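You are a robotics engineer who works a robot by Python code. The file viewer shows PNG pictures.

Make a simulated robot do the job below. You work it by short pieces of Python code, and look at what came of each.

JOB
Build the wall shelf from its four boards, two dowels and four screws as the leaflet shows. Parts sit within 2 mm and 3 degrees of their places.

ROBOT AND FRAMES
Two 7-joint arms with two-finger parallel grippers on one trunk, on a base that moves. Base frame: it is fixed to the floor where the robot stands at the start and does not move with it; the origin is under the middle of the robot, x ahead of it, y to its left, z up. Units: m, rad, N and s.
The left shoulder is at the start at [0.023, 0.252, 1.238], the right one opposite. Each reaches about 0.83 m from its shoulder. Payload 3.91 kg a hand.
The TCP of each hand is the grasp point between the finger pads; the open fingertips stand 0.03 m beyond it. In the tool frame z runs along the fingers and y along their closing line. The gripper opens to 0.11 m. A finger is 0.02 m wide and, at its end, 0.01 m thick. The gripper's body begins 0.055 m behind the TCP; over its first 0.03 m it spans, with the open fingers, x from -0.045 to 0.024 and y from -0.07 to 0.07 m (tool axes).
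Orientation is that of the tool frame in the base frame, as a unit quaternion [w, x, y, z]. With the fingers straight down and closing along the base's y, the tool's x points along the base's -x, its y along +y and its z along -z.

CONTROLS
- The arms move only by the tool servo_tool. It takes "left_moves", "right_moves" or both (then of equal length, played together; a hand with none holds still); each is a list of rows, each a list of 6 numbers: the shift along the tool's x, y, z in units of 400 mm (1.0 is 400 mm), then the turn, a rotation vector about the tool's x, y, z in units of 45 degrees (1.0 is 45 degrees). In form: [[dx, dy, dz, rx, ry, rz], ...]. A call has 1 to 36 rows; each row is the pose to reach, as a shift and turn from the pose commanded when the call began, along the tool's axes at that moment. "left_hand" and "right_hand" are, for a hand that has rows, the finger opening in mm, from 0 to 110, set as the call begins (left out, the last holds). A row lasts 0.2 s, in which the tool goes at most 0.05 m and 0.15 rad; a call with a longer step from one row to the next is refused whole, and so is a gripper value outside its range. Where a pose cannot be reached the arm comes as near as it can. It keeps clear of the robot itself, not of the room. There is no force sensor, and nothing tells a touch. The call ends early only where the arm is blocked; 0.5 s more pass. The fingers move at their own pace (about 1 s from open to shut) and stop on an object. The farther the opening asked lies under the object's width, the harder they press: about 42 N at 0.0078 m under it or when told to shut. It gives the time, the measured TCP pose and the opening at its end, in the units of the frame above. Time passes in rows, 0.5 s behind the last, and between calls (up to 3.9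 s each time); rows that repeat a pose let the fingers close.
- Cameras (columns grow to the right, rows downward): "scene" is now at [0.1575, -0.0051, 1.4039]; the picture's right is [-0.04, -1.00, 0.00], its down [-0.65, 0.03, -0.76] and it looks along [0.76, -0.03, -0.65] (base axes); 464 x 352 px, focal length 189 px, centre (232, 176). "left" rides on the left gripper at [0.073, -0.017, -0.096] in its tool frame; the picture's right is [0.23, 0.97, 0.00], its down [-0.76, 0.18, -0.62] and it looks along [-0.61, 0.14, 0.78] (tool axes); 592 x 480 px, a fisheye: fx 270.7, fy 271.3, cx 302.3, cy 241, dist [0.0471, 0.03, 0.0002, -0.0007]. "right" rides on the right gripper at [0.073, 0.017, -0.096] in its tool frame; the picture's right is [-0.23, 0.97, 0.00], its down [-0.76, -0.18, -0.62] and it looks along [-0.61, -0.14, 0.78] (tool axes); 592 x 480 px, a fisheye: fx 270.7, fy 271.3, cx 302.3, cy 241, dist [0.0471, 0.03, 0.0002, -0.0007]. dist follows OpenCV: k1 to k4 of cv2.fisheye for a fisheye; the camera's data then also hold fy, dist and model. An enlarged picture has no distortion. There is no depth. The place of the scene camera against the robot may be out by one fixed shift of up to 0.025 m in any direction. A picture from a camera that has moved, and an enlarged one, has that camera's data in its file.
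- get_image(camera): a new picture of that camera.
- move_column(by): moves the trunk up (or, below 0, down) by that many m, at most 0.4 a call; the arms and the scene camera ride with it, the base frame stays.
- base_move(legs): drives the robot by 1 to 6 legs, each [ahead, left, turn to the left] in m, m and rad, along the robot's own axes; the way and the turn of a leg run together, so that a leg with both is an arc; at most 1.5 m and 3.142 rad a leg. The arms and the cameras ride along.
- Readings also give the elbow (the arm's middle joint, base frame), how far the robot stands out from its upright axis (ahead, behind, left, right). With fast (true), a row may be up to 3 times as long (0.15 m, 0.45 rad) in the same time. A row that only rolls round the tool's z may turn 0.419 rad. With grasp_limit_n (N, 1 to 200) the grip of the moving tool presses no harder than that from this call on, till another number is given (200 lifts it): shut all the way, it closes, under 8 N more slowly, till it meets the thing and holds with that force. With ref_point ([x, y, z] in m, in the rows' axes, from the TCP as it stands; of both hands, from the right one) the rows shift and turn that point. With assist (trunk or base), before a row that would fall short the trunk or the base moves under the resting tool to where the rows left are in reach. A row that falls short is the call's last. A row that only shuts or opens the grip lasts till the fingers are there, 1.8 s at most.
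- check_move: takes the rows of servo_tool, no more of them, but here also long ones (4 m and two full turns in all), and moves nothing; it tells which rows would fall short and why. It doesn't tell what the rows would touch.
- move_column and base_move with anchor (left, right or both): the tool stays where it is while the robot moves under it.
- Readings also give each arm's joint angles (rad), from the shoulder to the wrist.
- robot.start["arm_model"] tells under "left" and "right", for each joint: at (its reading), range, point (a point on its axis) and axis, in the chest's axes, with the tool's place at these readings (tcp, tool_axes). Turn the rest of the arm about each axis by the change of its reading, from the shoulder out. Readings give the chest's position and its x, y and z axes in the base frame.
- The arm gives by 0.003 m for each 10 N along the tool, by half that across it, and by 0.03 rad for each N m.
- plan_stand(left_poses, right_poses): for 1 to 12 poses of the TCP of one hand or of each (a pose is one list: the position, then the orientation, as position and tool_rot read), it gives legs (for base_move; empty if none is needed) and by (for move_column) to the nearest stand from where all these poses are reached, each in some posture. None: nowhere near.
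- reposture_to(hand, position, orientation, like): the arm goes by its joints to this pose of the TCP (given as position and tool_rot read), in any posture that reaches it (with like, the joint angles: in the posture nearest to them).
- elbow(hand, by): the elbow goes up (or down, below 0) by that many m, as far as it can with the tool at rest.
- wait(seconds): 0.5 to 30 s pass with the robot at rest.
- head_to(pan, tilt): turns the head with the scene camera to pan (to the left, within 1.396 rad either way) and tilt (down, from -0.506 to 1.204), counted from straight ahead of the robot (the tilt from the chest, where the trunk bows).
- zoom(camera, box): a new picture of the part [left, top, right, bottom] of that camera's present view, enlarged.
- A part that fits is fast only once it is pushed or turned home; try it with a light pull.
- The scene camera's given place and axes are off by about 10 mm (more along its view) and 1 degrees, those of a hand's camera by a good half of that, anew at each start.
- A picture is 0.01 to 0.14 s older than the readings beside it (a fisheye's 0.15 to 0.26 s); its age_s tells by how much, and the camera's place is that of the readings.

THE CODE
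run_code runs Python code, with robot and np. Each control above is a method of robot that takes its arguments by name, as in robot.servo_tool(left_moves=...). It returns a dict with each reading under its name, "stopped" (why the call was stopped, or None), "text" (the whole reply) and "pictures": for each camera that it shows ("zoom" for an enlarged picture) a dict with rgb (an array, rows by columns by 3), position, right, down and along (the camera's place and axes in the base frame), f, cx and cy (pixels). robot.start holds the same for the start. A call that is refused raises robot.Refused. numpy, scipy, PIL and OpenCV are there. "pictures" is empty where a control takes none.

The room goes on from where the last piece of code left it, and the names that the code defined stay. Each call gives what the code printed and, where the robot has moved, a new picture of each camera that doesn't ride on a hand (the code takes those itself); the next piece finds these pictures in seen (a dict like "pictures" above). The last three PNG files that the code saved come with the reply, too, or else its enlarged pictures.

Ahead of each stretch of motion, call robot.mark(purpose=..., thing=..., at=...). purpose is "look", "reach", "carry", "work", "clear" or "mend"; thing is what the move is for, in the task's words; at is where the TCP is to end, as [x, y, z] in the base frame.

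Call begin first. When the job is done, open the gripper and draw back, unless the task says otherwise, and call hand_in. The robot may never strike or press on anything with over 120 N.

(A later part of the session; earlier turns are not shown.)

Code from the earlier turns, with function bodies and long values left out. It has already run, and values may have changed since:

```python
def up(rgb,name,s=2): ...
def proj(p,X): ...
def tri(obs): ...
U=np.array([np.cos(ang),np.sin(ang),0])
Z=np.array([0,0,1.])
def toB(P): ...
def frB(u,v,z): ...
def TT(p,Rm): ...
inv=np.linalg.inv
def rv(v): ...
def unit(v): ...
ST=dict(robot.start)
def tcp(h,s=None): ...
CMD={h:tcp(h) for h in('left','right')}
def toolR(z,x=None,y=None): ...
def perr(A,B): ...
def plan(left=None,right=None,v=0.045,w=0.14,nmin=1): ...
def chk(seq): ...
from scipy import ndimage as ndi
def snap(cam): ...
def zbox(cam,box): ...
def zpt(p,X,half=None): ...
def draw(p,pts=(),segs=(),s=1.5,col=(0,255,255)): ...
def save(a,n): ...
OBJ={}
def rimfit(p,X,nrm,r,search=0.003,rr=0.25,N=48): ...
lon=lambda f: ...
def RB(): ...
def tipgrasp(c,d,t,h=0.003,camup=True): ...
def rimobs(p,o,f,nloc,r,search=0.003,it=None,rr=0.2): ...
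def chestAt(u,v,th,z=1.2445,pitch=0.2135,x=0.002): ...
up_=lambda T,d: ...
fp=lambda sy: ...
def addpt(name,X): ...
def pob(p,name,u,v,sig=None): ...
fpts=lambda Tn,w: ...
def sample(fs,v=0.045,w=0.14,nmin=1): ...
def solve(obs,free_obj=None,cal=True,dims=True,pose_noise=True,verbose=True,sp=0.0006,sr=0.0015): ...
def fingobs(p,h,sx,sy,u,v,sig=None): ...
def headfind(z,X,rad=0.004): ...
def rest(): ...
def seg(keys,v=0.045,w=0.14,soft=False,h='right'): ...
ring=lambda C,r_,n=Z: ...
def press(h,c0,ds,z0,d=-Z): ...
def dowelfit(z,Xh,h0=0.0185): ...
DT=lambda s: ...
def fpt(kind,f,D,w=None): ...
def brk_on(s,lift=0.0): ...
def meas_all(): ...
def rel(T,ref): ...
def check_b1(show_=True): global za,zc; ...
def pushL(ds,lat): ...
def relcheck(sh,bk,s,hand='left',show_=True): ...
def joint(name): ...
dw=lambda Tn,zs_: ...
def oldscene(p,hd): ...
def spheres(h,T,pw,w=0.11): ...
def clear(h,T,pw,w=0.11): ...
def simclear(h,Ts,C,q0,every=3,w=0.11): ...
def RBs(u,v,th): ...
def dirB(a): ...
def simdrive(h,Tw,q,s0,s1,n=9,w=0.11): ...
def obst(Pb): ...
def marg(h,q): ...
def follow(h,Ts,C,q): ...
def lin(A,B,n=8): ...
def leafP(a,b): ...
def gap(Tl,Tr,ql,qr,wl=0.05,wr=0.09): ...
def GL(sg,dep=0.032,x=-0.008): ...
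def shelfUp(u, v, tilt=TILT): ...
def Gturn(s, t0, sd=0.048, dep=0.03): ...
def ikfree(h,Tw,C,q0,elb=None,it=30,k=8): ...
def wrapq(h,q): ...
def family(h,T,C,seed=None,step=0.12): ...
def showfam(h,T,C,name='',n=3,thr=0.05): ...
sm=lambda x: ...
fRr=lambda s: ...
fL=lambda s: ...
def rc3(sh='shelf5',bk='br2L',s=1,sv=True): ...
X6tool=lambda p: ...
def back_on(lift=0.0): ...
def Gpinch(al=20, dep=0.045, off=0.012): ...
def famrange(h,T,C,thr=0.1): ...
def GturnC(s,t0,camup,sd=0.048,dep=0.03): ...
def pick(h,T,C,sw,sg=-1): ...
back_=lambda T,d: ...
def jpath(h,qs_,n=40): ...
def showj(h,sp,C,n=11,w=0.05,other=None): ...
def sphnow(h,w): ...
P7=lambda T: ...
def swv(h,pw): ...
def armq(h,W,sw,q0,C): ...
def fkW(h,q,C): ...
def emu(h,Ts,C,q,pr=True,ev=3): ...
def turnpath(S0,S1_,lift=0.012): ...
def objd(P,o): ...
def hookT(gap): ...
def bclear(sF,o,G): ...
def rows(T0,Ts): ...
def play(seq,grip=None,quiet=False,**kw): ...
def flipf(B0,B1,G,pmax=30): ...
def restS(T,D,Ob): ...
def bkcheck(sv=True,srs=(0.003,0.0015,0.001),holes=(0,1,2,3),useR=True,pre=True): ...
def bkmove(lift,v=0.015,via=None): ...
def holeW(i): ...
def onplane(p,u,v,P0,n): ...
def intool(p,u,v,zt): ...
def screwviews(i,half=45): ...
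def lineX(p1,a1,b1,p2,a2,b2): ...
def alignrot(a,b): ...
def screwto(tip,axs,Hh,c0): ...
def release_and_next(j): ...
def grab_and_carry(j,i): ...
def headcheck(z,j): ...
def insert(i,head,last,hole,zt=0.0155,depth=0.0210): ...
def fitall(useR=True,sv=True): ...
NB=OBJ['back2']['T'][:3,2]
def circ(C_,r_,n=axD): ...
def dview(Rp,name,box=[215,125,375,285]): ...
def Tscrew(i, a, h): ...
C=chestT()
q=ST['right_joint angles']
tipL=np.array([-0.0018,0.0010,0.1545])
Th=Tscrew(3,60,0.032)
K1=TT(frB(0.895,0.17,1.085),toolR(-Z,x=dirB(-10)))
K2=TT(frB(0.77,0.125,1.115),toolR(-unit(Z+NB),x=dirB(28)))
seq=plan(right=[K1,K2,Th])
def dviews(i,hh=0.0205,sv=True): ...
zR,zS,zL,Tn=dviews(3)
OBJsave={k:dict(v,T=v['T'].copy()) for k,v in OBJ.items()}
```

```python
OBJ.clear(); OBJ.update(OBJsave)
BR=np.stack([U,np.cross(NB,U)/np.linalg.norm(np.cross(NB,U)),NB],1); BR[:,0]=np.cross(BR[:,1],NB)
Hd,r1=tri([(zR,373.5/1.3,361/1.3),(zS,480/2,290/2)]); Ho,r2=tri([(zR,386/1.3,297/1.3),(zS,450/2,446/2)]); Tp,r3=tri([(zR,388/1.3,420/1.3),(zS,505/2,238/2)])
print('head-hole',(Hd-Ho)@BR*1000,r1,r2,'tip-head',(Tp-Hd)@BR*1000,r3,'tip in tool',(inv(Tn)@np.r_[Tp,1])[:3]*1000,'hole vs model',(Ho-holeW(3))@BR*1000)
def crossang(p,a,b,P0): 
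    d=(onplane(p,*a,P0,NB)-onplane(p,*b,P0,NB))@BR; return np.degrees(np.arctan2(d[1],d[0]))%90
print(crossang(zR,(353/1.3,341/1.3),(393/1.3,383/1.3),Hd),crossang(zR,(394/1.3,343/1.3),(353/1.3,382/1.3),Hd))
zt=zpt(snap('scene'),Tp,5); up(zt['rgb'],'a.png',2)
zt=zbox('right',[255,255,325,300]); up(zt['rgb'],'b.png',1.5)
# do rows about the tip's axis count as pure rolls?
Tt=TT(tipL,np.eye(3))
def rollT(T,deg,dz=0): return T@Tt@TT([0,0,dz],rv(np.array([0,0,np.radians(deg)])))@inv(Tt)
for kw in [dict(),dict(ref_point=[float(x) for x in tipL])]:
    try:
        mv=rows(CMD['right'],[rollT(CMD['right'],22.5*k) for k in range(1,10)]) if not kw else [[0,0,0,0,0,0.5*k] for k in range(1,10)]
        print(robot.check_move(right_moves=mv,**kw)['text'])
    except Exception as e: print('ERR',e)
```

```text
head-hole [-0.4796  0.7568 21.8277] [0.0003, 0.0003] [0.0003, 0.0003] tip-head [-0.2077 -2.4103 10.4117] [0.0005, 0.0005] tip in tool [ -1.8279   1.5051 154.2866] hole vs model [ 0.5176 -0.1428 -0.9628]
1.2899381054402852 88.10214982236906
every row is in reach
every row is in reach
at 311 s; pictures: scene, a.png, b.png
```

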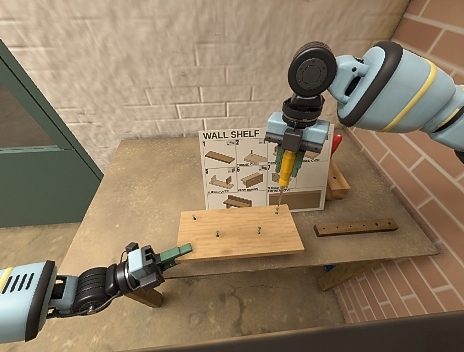

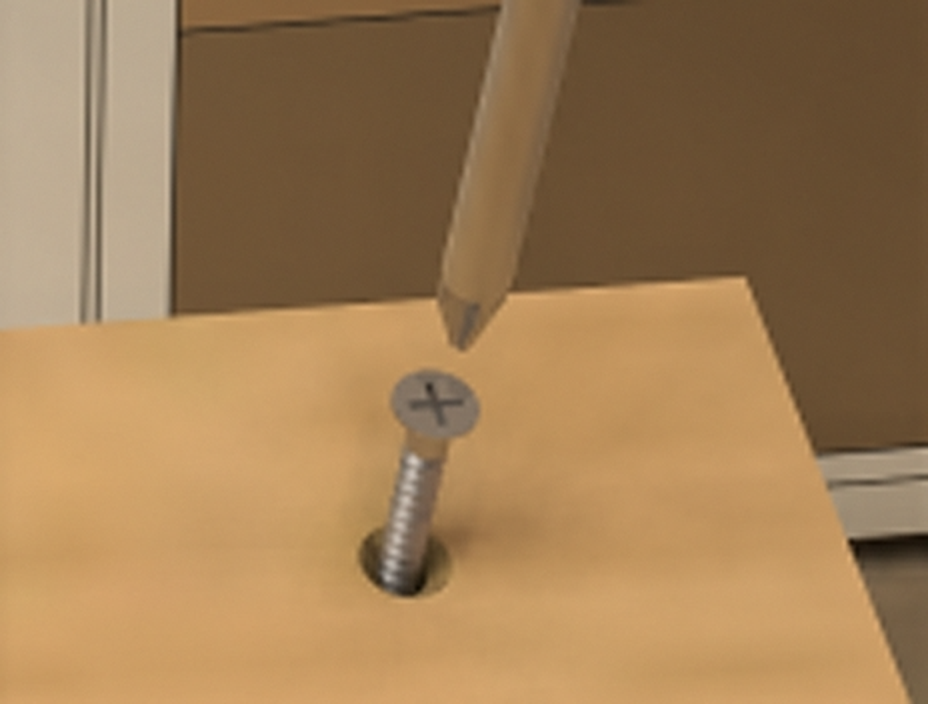

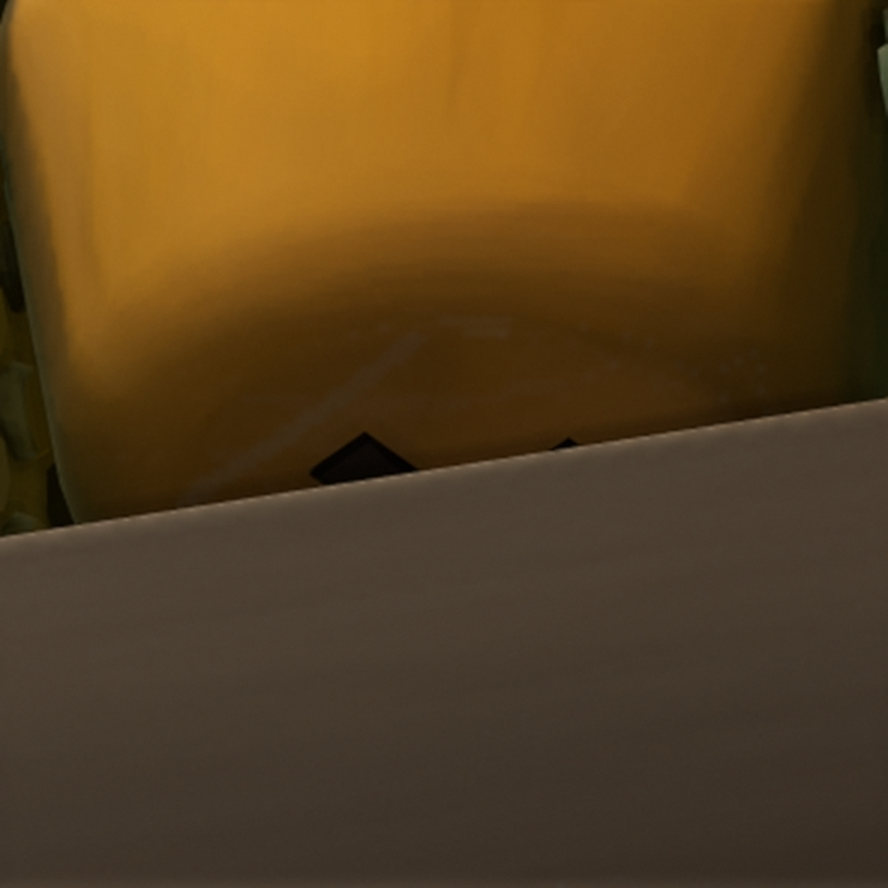

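```python
def shiftB(T,d): T=T.copy(); T[:3,3]+=BR@(np.array(d)/1000); return T
T0=CMD['right'].copy(); T1=shiftB(T0,[0.2,2.3,-7]); T2=shiftB(T0,[0.2,2.3,-14.5])
robot.mark(purpose='work',thing='screw in the right bracket',at=list(T2[:3,3]))
r=play({'right':seg([T0,T1,T2],v=0.005,soft=True)}); rest()
zR,zS,zL,Tn=dviews(3); print(perr(Tn,CMD['right']))
```

```text
right B [0.6485 0.1409 1.0804] err [-0.   2.1 -0.2 -3.7 -0.1 -7.2] w 0.027 elb [0.915 0.016 1.225] q [1.696, 0.658, -1.381, 1.812, 1.658, -1.768, -1.428]
[ 0.3801  0.9765 -0.8151 -3.6933  0.5276 -6.1564]
at 313 s; pictures: scene, a.png, b.png, c.png
```

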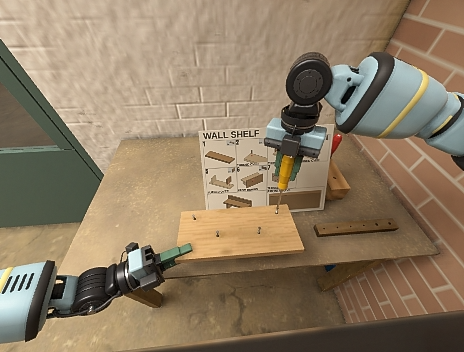

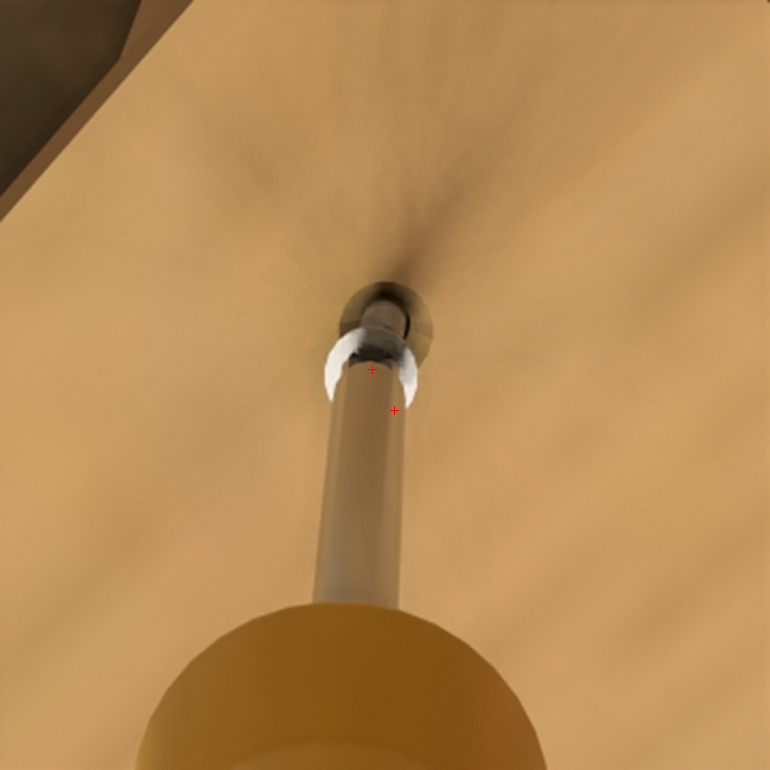

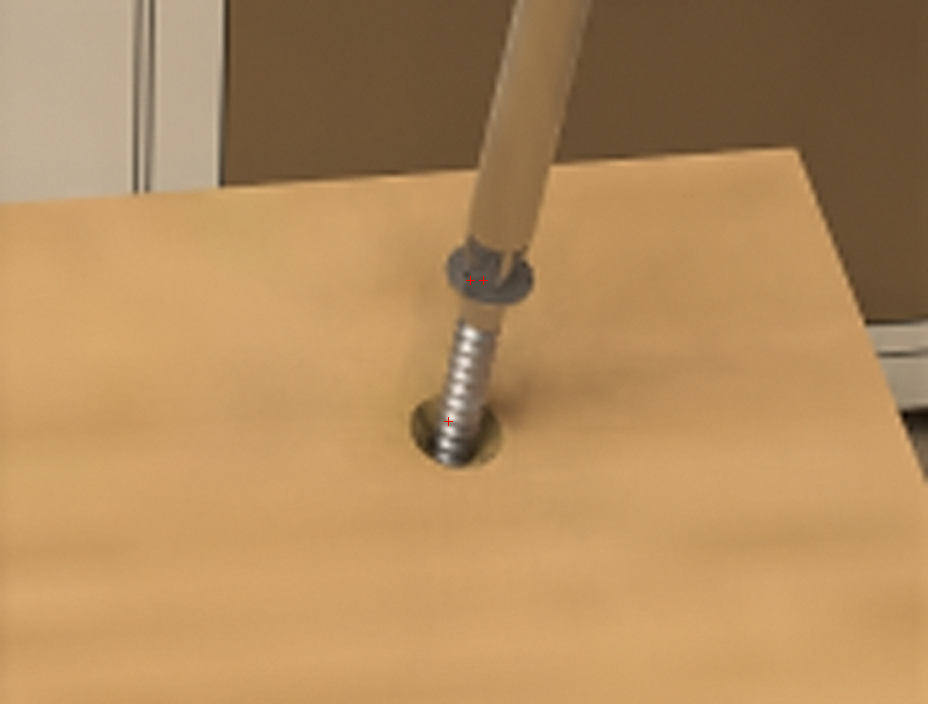

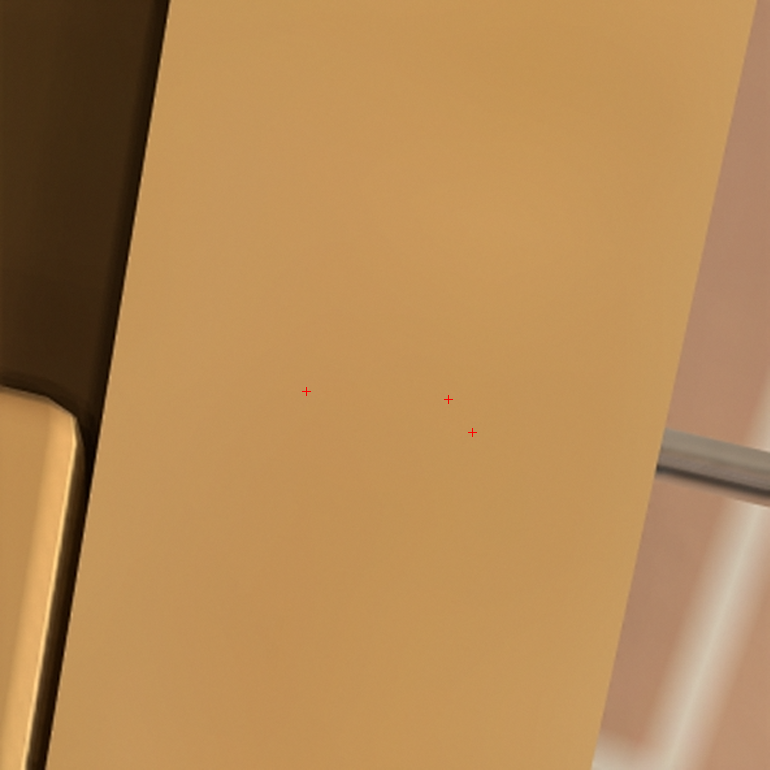

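```python
T0=CMD['right'].copy(); Tp_=rollT(T0,0,0.005)
sq=[rollT(T0,0,0.003),Tp_]+[rollT(Tp_,a) for a in np.r_[10,np.linspace(32,202,9),210]]
try: r=play({'right':sq})
except robot.Refused as e: print('REFUSED',e)
rest()
zR,zS,zL,Tn=dviews(3); print(perr(Tn,CMD['right']))
```

```text
right B [0.6479 0.134  1.0802] err [-0.7 -0.4  4.1 -6.2  1.2  6.2] w 0.027 elb [0.922 0.015 1.246] q [1.789, 0.668, -1.503, 1.826, 1.717, -1.688, 2.232]
[-0.5375 -0.206   2.9459 -5.4303  2.8459  1.8803]
at 316 s; pictures: scene, a.png, b.png, c.png
```

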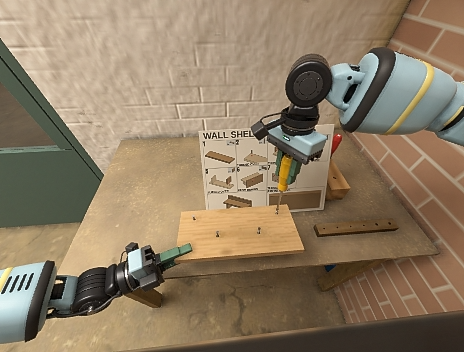

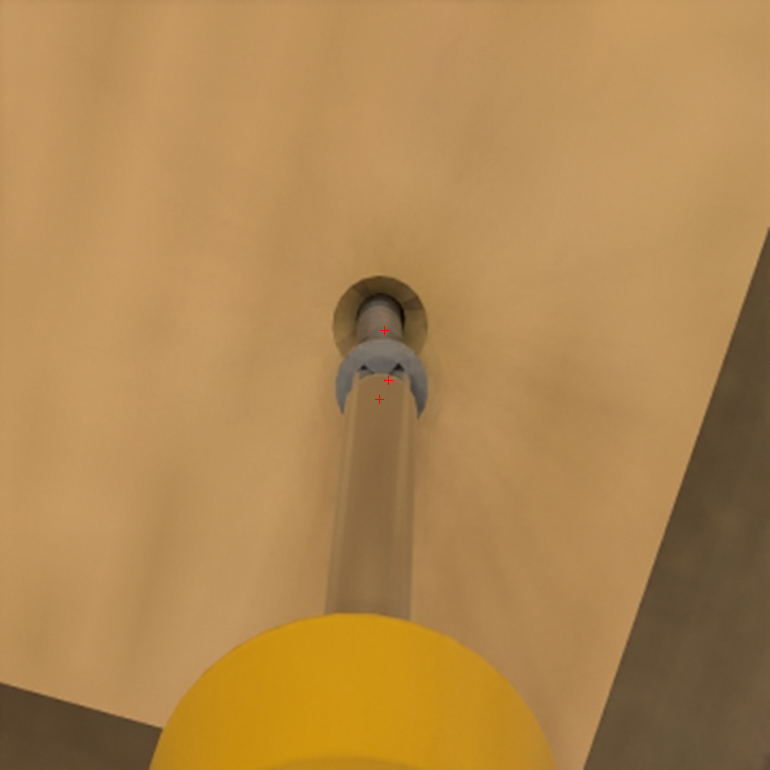

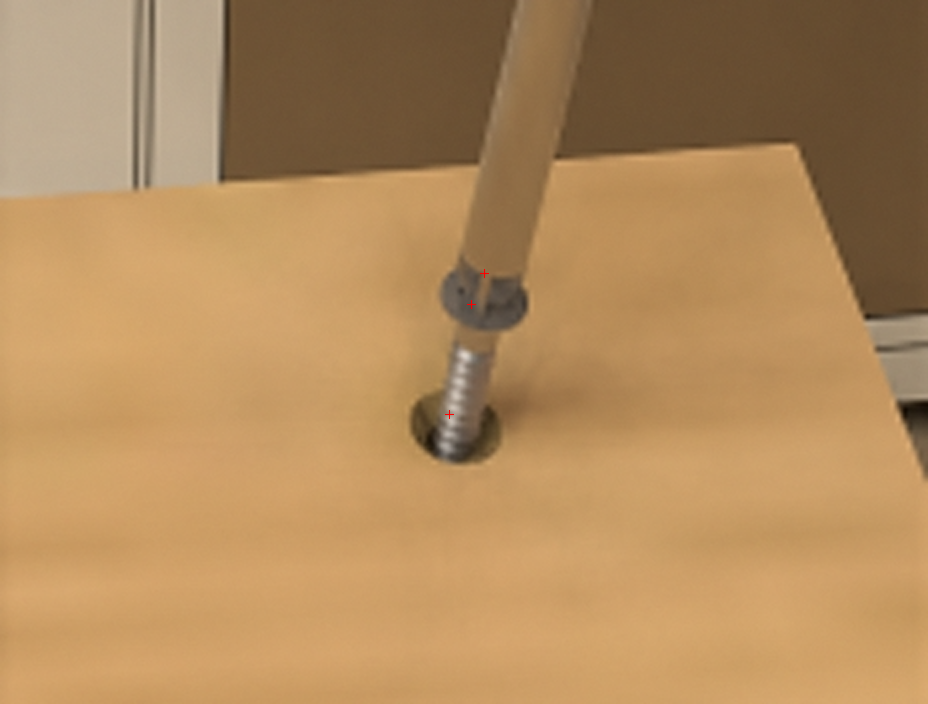

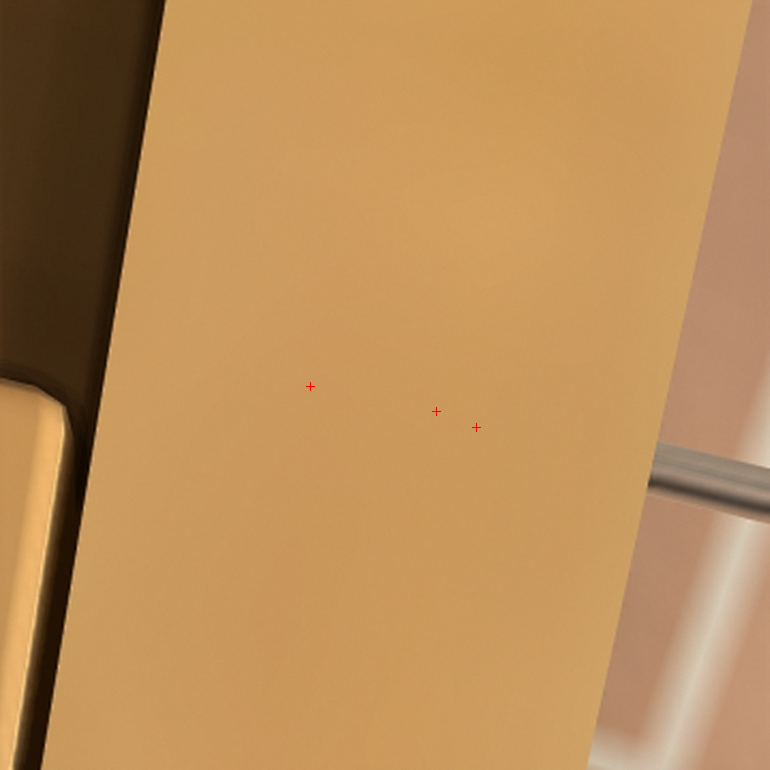

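```python
def ringscore(p,Cc,r_,th):
    e1,e2=BR[:,0],BR[:,1]; d=np.cos(th)[:,None]*e1+np.sin(th)[:,None]*e2
    if 'sm' not in p: p['sm']=ndi.gaussian_filter(p['rgb'].astype(float),(0.8,0.8,0))
    v=0
    a=proj(p,Cc+d*(r_-0.00035))-.5; b=proj(p,Cc+d*(r_+0.00035))-.5
    for k in range(3): v=v+(ndi.map_coordinates(p['sm'][...,k],[a[:,1],a[:,0]],order=1)-ndi.map_coordinates(p['sm'][...,k],[b[:,1],b[:,0]],order=1))**2
    return np.mean(v**0.25)
def headh(i,hs=(-0.001,0.023),name=None,zS=None):
    if zS is None: zS=zpt(snap('scene'),holeW(i)+NB*0.006,13)
    th=np.radians(np.r_[np.arange(160,380,6)]); g=np.arange(-0.004,0.00401,0.0002)
    best=max((ringscore(zS,holeW(i)+BR@[x,y,0],0.0041,th),x,y) for x in g for y in g); Ho=holeW(i)+BR@[best[1],best[2],0]
    b2=max((ringscore(zS,Ho+BR@[x,0,h],0.0039,th),h,x) for h in np.arange(max(hs[0],0.002),hs[1],0.0001) for x in np.arange(-0.0006,0.00061,0.0002)) if hs[1]>0.0021 else (0,0,0)
    if name:
        segs=[]
        for Cc,r_ in((Ho,0.0041),(Ho+BR@[b2[2],0,b2[1]],0.0039)):
            c=[Cc+BR@[r_*np.cos(t),r_*np.sin(t),0] for t in np.linspace(0,2*np.pi,33)]; segs+=list(zip(c[:-1:2],c[1::2]))
        save(draw(zS,segs=segs,s=2),name)
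    return round(b2[1]*1000,1),((Ho-holeW(i))@BR*1000).round(1)[:2]
print(headh(3,(0.012,0.023)))
def cycle(adv,lift=0.0095,deg=270,feed=0.0,back=270,dxy=(0,0)):
    T0=CMD['right'].copy(); n=int(np.ceil(back/23.0)); sq=[rollT(T0,0,-lift*0.6),rollT(T0,0,-lift)]
    sq+=[rollT(T0,-a,-lift) for a in np.linspace(0,back,n+1)[1:]]
    T1=shiftB(rollT(T0,-back),[dxy[0],dxy[1],0]); sq+=[rollT(T1,0,-lift*0.7),rollT(T1,0,-0.002),rollT(T1,0,adv)]
    n=int(np.ceil(deg/23.0)); sq+=[rollT(T1,deg*s,adv+feed*s) for s in np.linspace(0,1,n+1)[1:]]
    return sq
def pre():
    e=perr(tcp('right'),CMD['right']); return round(float(e[:3]@NB),1),round(float(e[3:]@NB),0)
t0=ST['clock']; r=play({'right':cycle(0.001,feed=0.0015)}); rest(); print(ST['clock']-t0)
zR,zS,zL,Tn=dviews(3,sv=False); print(headh(3,(0.008,0.021),'b.png'),pre()); up(zR['rgb'],'a.png',1.3)
```

```text
(np.float64(19.1), array([ 0.2, -1.6]))
right B [0.6469 0.1364 1.0808] err [-0.4  2.5  7.1  9.8 -0.2  3.9] w 0.027 elb [0.922 0.013 1.241] q [1.763, 0.67, -1.464, 1.833, 1.689, -1.707, 2.234]
6.800000000000011
(np.float64(18.4), array([ 0.2, -1.6])) (7.3, 0.0)
at 323 s; pictures: scene, b.png, a.png
```

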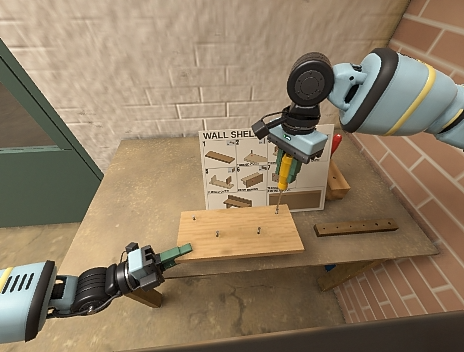

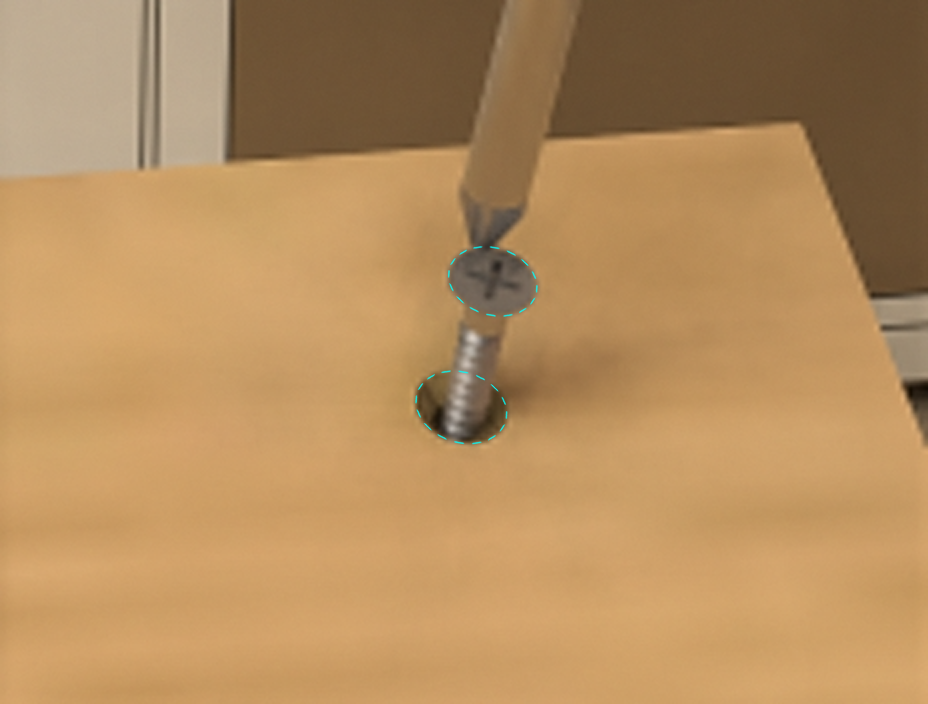

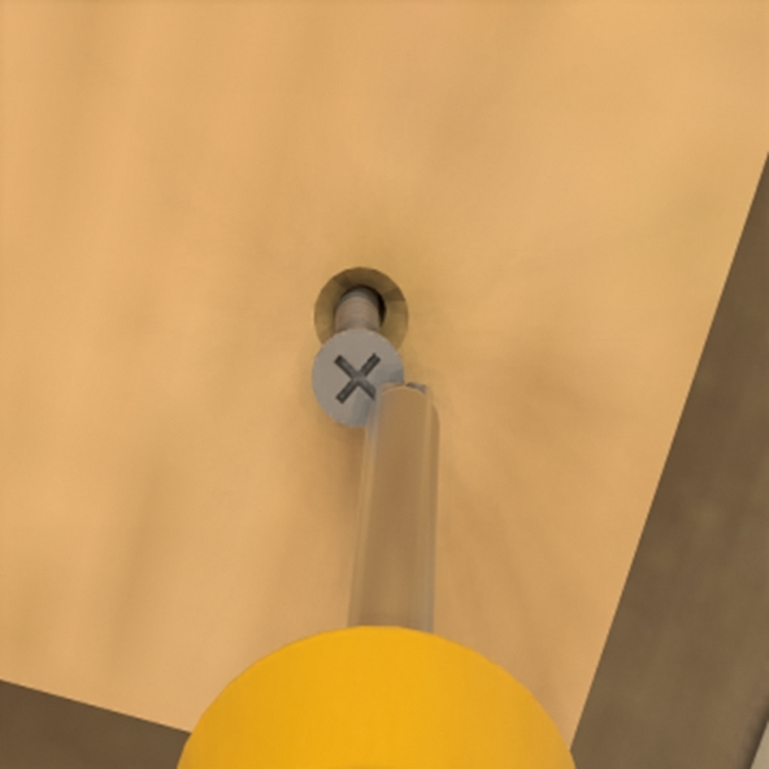

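```python
T0=CMD['right'].copy()
robot.mark(purpose='mend',thing='screwdriver tip back into the screw',at=list(rollT(T0,0,-0.012)[:3,3]))
r=play({'right':[rollT(T0,0,-0.006),rollT(T0,0,-0.011),rollT(T0,0,-0.012)]}); rest()
zR,zS,zL,Tn=dviews(3,0.0185); print(perr(Tn,CMD['right']),headh(3,(0.008,0.021)), 'cmd tip',((CMD['right']@np.r_[tipL,1])[:3]-holeW(3))@BR*1000,'est tip',((Tn@np.r_[tipL,1])[:3]-holeW(3))@BR*1000)
save(draw(zR,s=1.3),'c.png')
```

```text
right B [0.6476 0.1356 1.0856] err [-0.8  0.1  0.   1.5  1.1 -2. ] w 0.027 elb [0.92  0.013 1.242] q [1.768, 0.667, -1.457, 1.827, 1.702, -1.716, 2.243]
[-0.6127  0.1875 -1.2502  1.2102  1.8728 -2.0674] (np.float64(17.5), array([ 0.4, -1.6])) cmd tip [ 0.2  2.3 22. ] est tip [-0.8058  2.411  20.745 ]
at 325 s; pictures: scene, a.png, b.png, c.png
```

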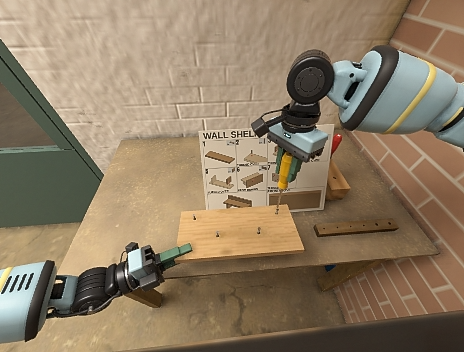

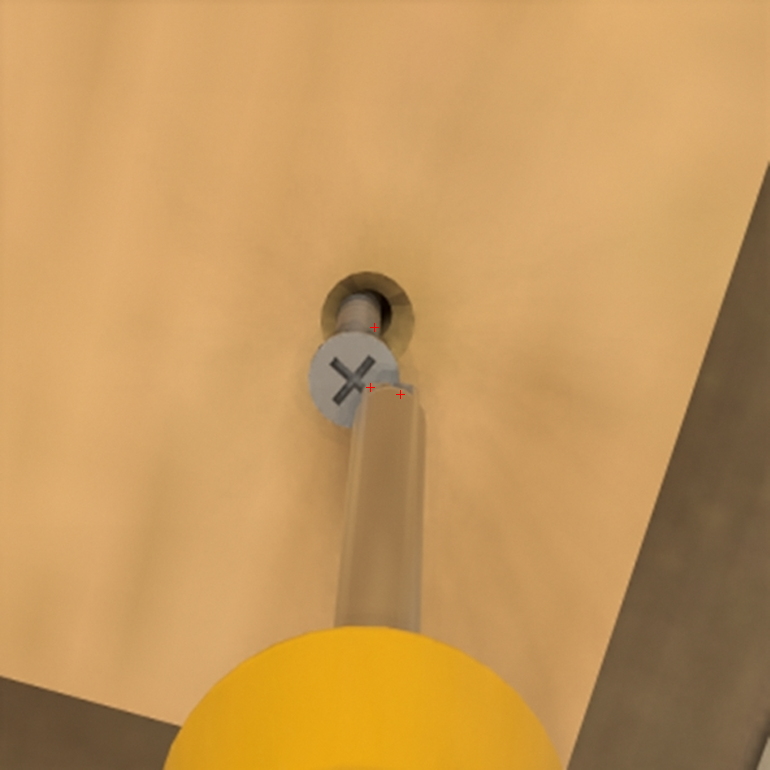

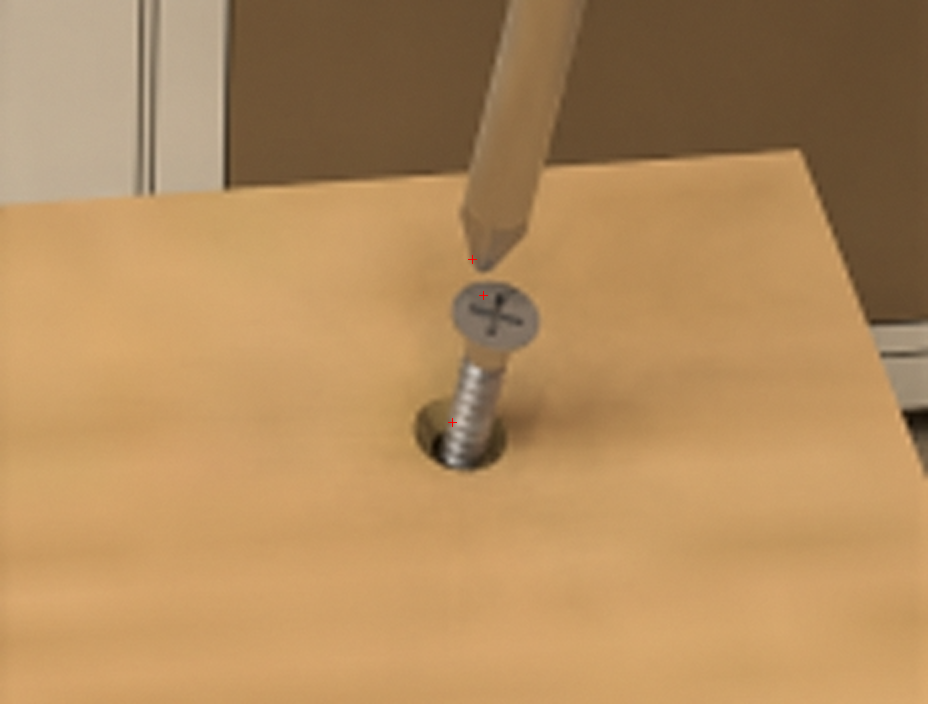

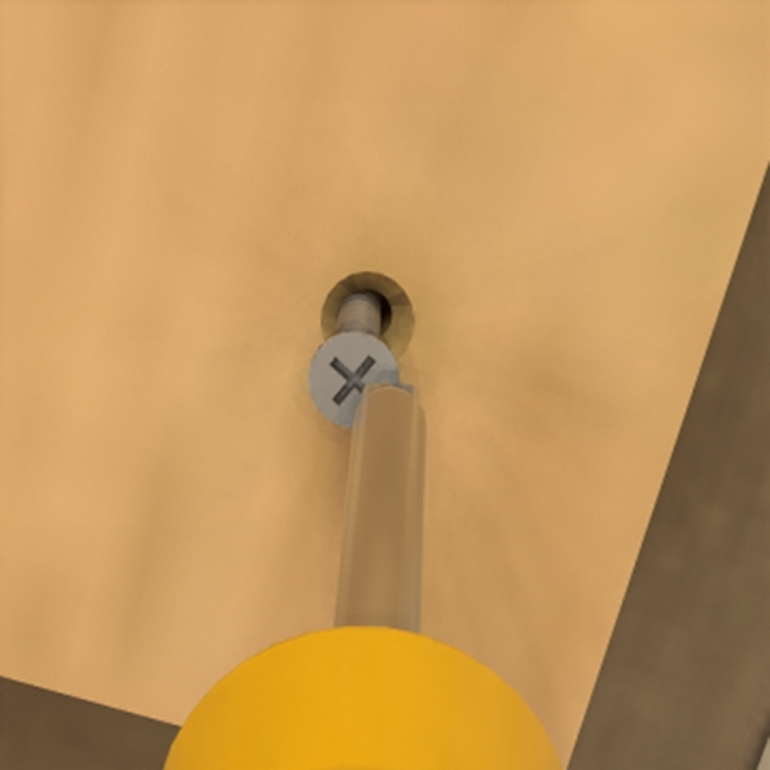

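```python
def rel3(zR,zS,Tn,hd,tp,ho=None,sR=1.3,sS=2):
    f=lambda x:tri([(zR,x[0]/sR,x[1]/sR),(zS,x[2]/sS,x[3]/sS)])
    Hd,r1=f(hd); Tp,r3=f(tp); d=(Tp-Hd)@BR*1000
    print('tip-head',d.round(2),r1[0],r3[0],'tip in tool',((inv(Tn)@np.r_[Tp,1])[:3]*1000).round(1))
    if ho is not None: Ho,r2=f(ho); print('head-hole',((Hd-Ho)@BR*1000).round(2),r2[0])
    return d
d=rel3(zR,zS,Tn,(354,380,496,316),(395,397,484,271),(368,318,461,434))
```

```text
tip-head [-0.32  3.63  1.91] 0.0004 0.0002 tip in tool [ -2.5   0.3 155.9]
head-hole [ 0.37 -0.68 18.14] 0.0006
at 325 s; pictures: none, as the robot has not moved
```

```python
T0=CMD['right'].copy()
sq=[shiftB(rollT(T0,-270*s),np.array([0.3,-3.0,1.0])*min(1,s*2)) for s in np.linspace(0,1,13)[1:]]; sq.append(sq[-1].copy())
r=play({'right':sq})
zR,zS,zL,Tn=dviews(3,0.0185); print(perr(Tn,CMD['right']),headh(3,(0.008,0.021)), 'cmd tip',((CMD['right']@np.r_[tipL,1])[:3]-holeW(3))@BR*1000,'est tip',((Tn@np.r_[tipL,1])[:3]-holeW(3))@BR*1000)
save(draw(zR,s=1.3),'c.png')
```

```text
right B [0.6484 0.1357 1.0871] err [ 0.4 -0.2  0.5 -1.4  1.7 -3.4] w 0.027 elb [0.919 0.012 1.23 ] q [1.709, 0.661, -1.377, 1.831, 1.67, -1.772, -2.459]
[-0.077  -0.6511 -0.2565  0.294   1.617  -3.6882] (np.float64(17.4), array([ 0.4, -1.6])) cmd tip [ 0.5 -0.7 23. ] est tip [ 0.389  -1.3551 22.6669]
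at 328 s; pictures: scene, a.png, b.png, c.png
```

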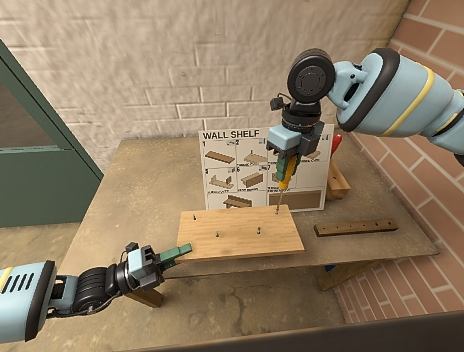

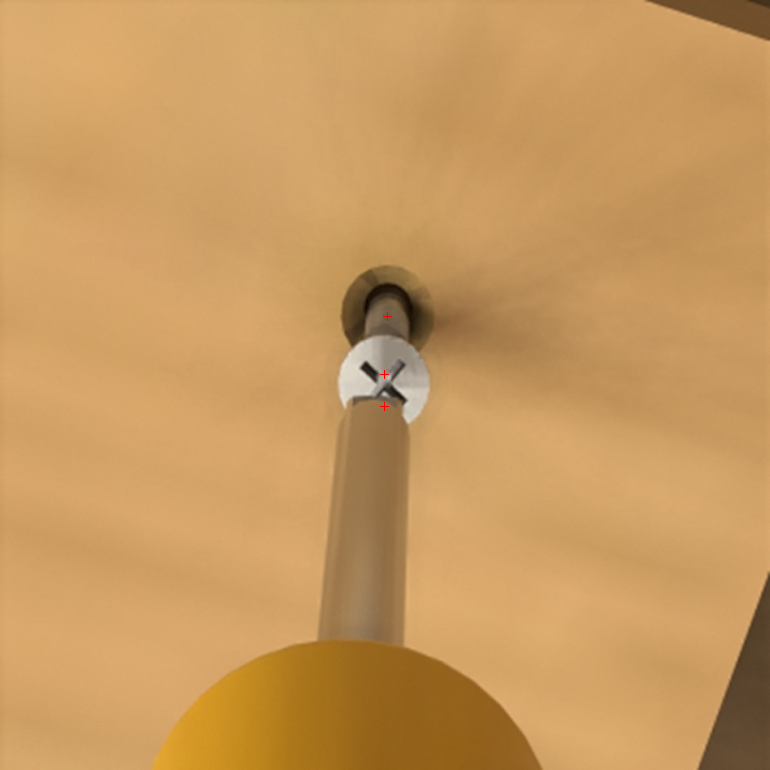

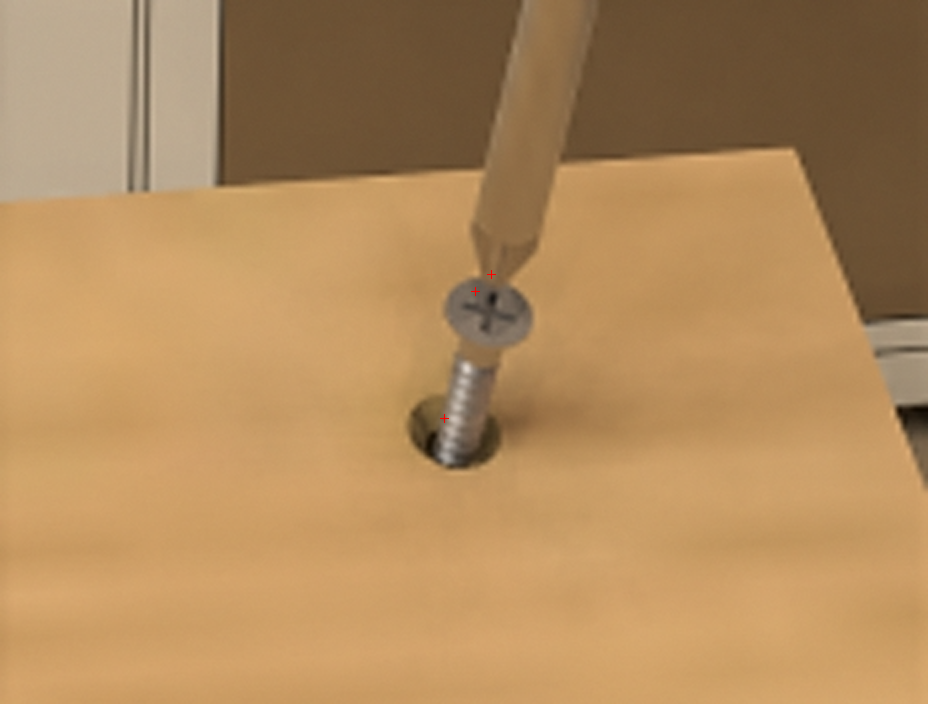

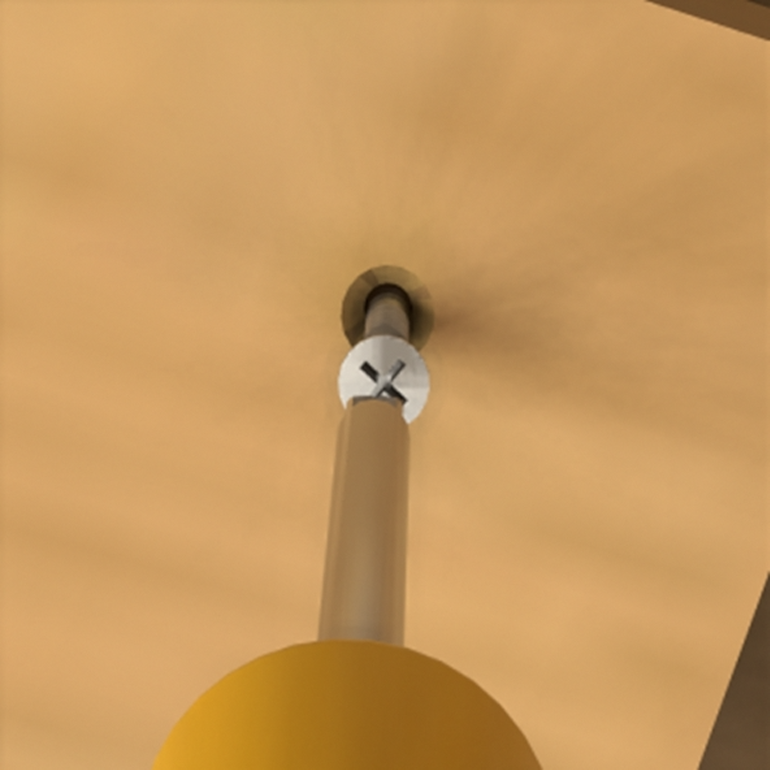

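```python
d=rel3(zR,zS,Tn,(384,383,489,313),(376,410,495,283),(388,316,455,432))
BOXD=None
uv=proj(snap('right'),(X6tool(snap('right'))@np.r_[tipL,1])[:3]); BOXD=[round(uv[0]-18),round(uv[1]-20),round(uv[0]+18),round(uv[1]+16)]; print(BOXD)
def rfit(z,zt,r_,c0,th,sr=0.004):
    T=X6tool(z)
    if 'sm' not in z: z['sm']=ndi.gaussian_filter(z['rgb'].astype(float),(0.8,0.8,0))
    d=np.stack([np.cos(th),np.sin(th),0*th],1); best=None
    for step,R_ in((0.0003,sr),(0.00005,0.0004)):
        g=np.arange(-R_,R_+1e-9,step); cc=np.stack(np.meshgrid(g+c0[0],g+c0[1],[zt]),-1).reshape(-1,1,3); v=0
        a=proj(z,(cc+d*(r_-0.0003))@T[:3,:3].T+T[:3,3])-.5; b=proj(z,(cc+d*(r_+0.0003))@T[:3,:3].T+T[:3,3])-.5
        for k in range(3): v=v+(ndi.map_coordinates(z['sm'][...,k],[a[...,1],a[...,0]],order=1)-ndi.map_coordinates(z['sm'][...,k],[b[...,1],b[...,0]],order=1))**2
        s=(v**0.25).mean(1); c0=cc[s.argmax(),0]
    return c0,s.max()
def shaft(z):
    g=ndi.gaussian_filter(z['rgb'].astype(float),(3,0.8,0),order=(0,1,0)); g=np.sqrt((g**2).sum(2)); vs=np.arange(372,470,2.0); best=(0,)
    for u0 in np.arange(255,325,0.5):
        for sl in np.arange(-0.11,0.0,0.01):
            uc=u0+sl*(vs-350); hw=27.2+(vs-350)*0.034
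            s=(ndi.map_coordinates(g,[vs,uc-hw],order=1)**.5).mean()+(ndi.map_coordinates(g,[vs,uc+hw],order=1)**.5).mean()
            if s>best[0]: best=(s,u0,sl)
    gy=np.sqrt((ndi.gaussian_filter(z['rgb'].astype(float),(0.8,3,0),order=(1,0,0))**2).sum(2)); uc=int(best[1]+best[2]*160); col=gy[470:560,uc-12:uc+12].mean(1)
    return best[1]+.5,round(best[2],2),470+col.argmax()+.5
z=zbox('right',BOXD); print(shaft(z))
th=np.radians(np.arange(-105,106,5)-13)
hc,s=rfit(z,tipL[2]+0.0045,0.0039,tipL,th); print(hc*1000,s); ho,s=rfit(z,tipL[2]+0.0225,0.0041,tipL,th,0.003); print(ho*1000,s)
def ringsegs(T,c,r_):
    P=[(T@np.r_[c+[r_*np.cos(t),r_*np.sin(t),0],1])[:3] for t in np.linspace(0,2*np.pi,33)]; return list(zip(P[:-1:2],P[1::2]))
T=X6tool(z); save(draw(z,segs=ringsegs(T,hc,0.0039)+ringsegs(T,ho,0.0041)+ringsegs(T,tipL-[0,0,0.007],0.003),pts=[(T@np.r_[tipL,1])[:3]],s=1.3),'a.png')
```

```text
tip-head [-0.45 -0.82  5.35] 0.0005 0.0004 tip in tool [ -2.3   0.5 154.8]
head-hole [ 0.08 -0.72 18.37] 0.0005
[285, 111, 321, 147]
(np.float64(285.5), np.float64(-0.07), np.float64(498.5))
[ -1.2    1.05 159.  ] 10.627637694960187
[ -0.25   1.3  177.  ] 9.407439084807443
at 328 s; pictures: a.png
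```

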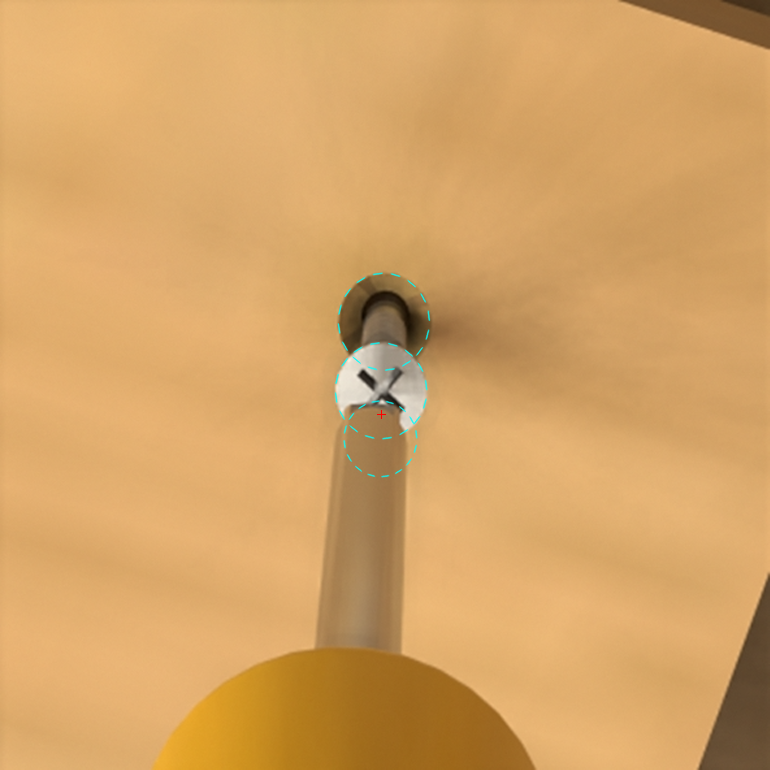

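```python
tipL=np.array([-0.00215,0.00045,0.155]); Tt=TT(tipL,np.eye(3))
def cmdtip(i): return ((CMD['right']@np.r_[tipL,1])[:3]-holeW(i))@BR*1000
GAP0=[5.35-(cmdtip(3)[2]-18.3)]; print(GAP0); SH0=shaft(z)
def look(i,hexp,name=None):
    hS,off=headh(i,((hexp-3)/1000,(hexp+4)/1000),name and 'b.png'); z=zbox('right',BOXD); T=X6tool(z); sh_=shaft(z)
    # the board's level in the tool frame
    zb=tipL[2]*1000+cmdtip(i)[2]+GAP0[0]
    ho,s2=rfit(z,zb/1000,0.0041,tipL+[0.001,0,0],th,0.004)
    hc,s=rfit(z,(zb-hS)/1000,0.0039,ho,th,0.0016)
    tl=tipL+np.array([-0.23,0.97,0])*(sh_[0]-SH0[0])*0.000113
    e=(T[:3,:3]@(hc-tl))@BR*1000; eh=(T[:3,:3]@(hc-ho))@BR*1000
    print('h %.1f'%hS,'head-tip',e.round(2),'head-hole',eh[:2].round(1),'shaft',np.round(sh_,2),'score %.1f %.1f'%(s,s2),'hole',off,'q6,7',ST['right_joint angles'][5:],'w',ST['right_width'])
    if name: save(draw(z,segs=ringsegs(T,hc,0.0039)+ringsegs(T,ho,0.0041),pts=[(T@np.r_[tl,1])[:3]],s=1.3),'a.png')
    return hS,e
def stroke(e,press=4.5,feed=1.5,deg=270,up2=3.0,back=270,rec=4.0):
    T0=shiftB(CMD['right'],[e[0],e[1],0]); g=-e[2]; d=(g+rec+press)/1000; f=feed/1000
    sq=[rollT(T0,0,(g-1)/1000*0.7),rollT(T0,0,(g+2.5)/1000),rollT(T0,0,d)]
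    n=int(np.ceil(deg/23.0)); sq+=[rollT(T0,deg*s,d+f*s) for s in np.linspace(0,1,n+1)[1:]]
    if back is None: return sq
    top=(g-up2)/1000+f
    sq+=[rollT(T0,deg,(d+f+top)/2),rollT(T0,deg,top)]
    n=int(np.ceil(back/23.0)); sq+=[rollT(T0,deg-back*s,top) for s in np.linspace(0,1,n+1)[1:]]
    return sq+[sq[-1].copy()]
hS,e=look(3,18)
robot.mark(purpose='work',thing='screw in the right bracket',at=list(Tscrew(3,120,-0.004)[:3,3]))
r=play({'right':stroke(e)},quiet=True)
hS,e=look(3,15.5,True)
```

```text
[np.float64(1.1499999999997872)]
h 17.4 head-tip [ 0.14  0.54 -6.25] head-hole [ 0.3 -1.1] shaft [285.5   -0.07 498.5 ] score 9.9 8.8 hole [ 0.4 -1.6] q6,7 [-1.772, -2.459] w 0.027
h 16.1 head-tip [-0.46 -0.88 -2.8 ] head-hole [-0.  -1.3] shaft [284.    -0.06 498.5 ] score 11.9 9.0 hole [ 0.4 -1.6] q6,7 [-1.777, -2.459] w 0.027
at 335 s; pictures: scene, b.png, a.png
```

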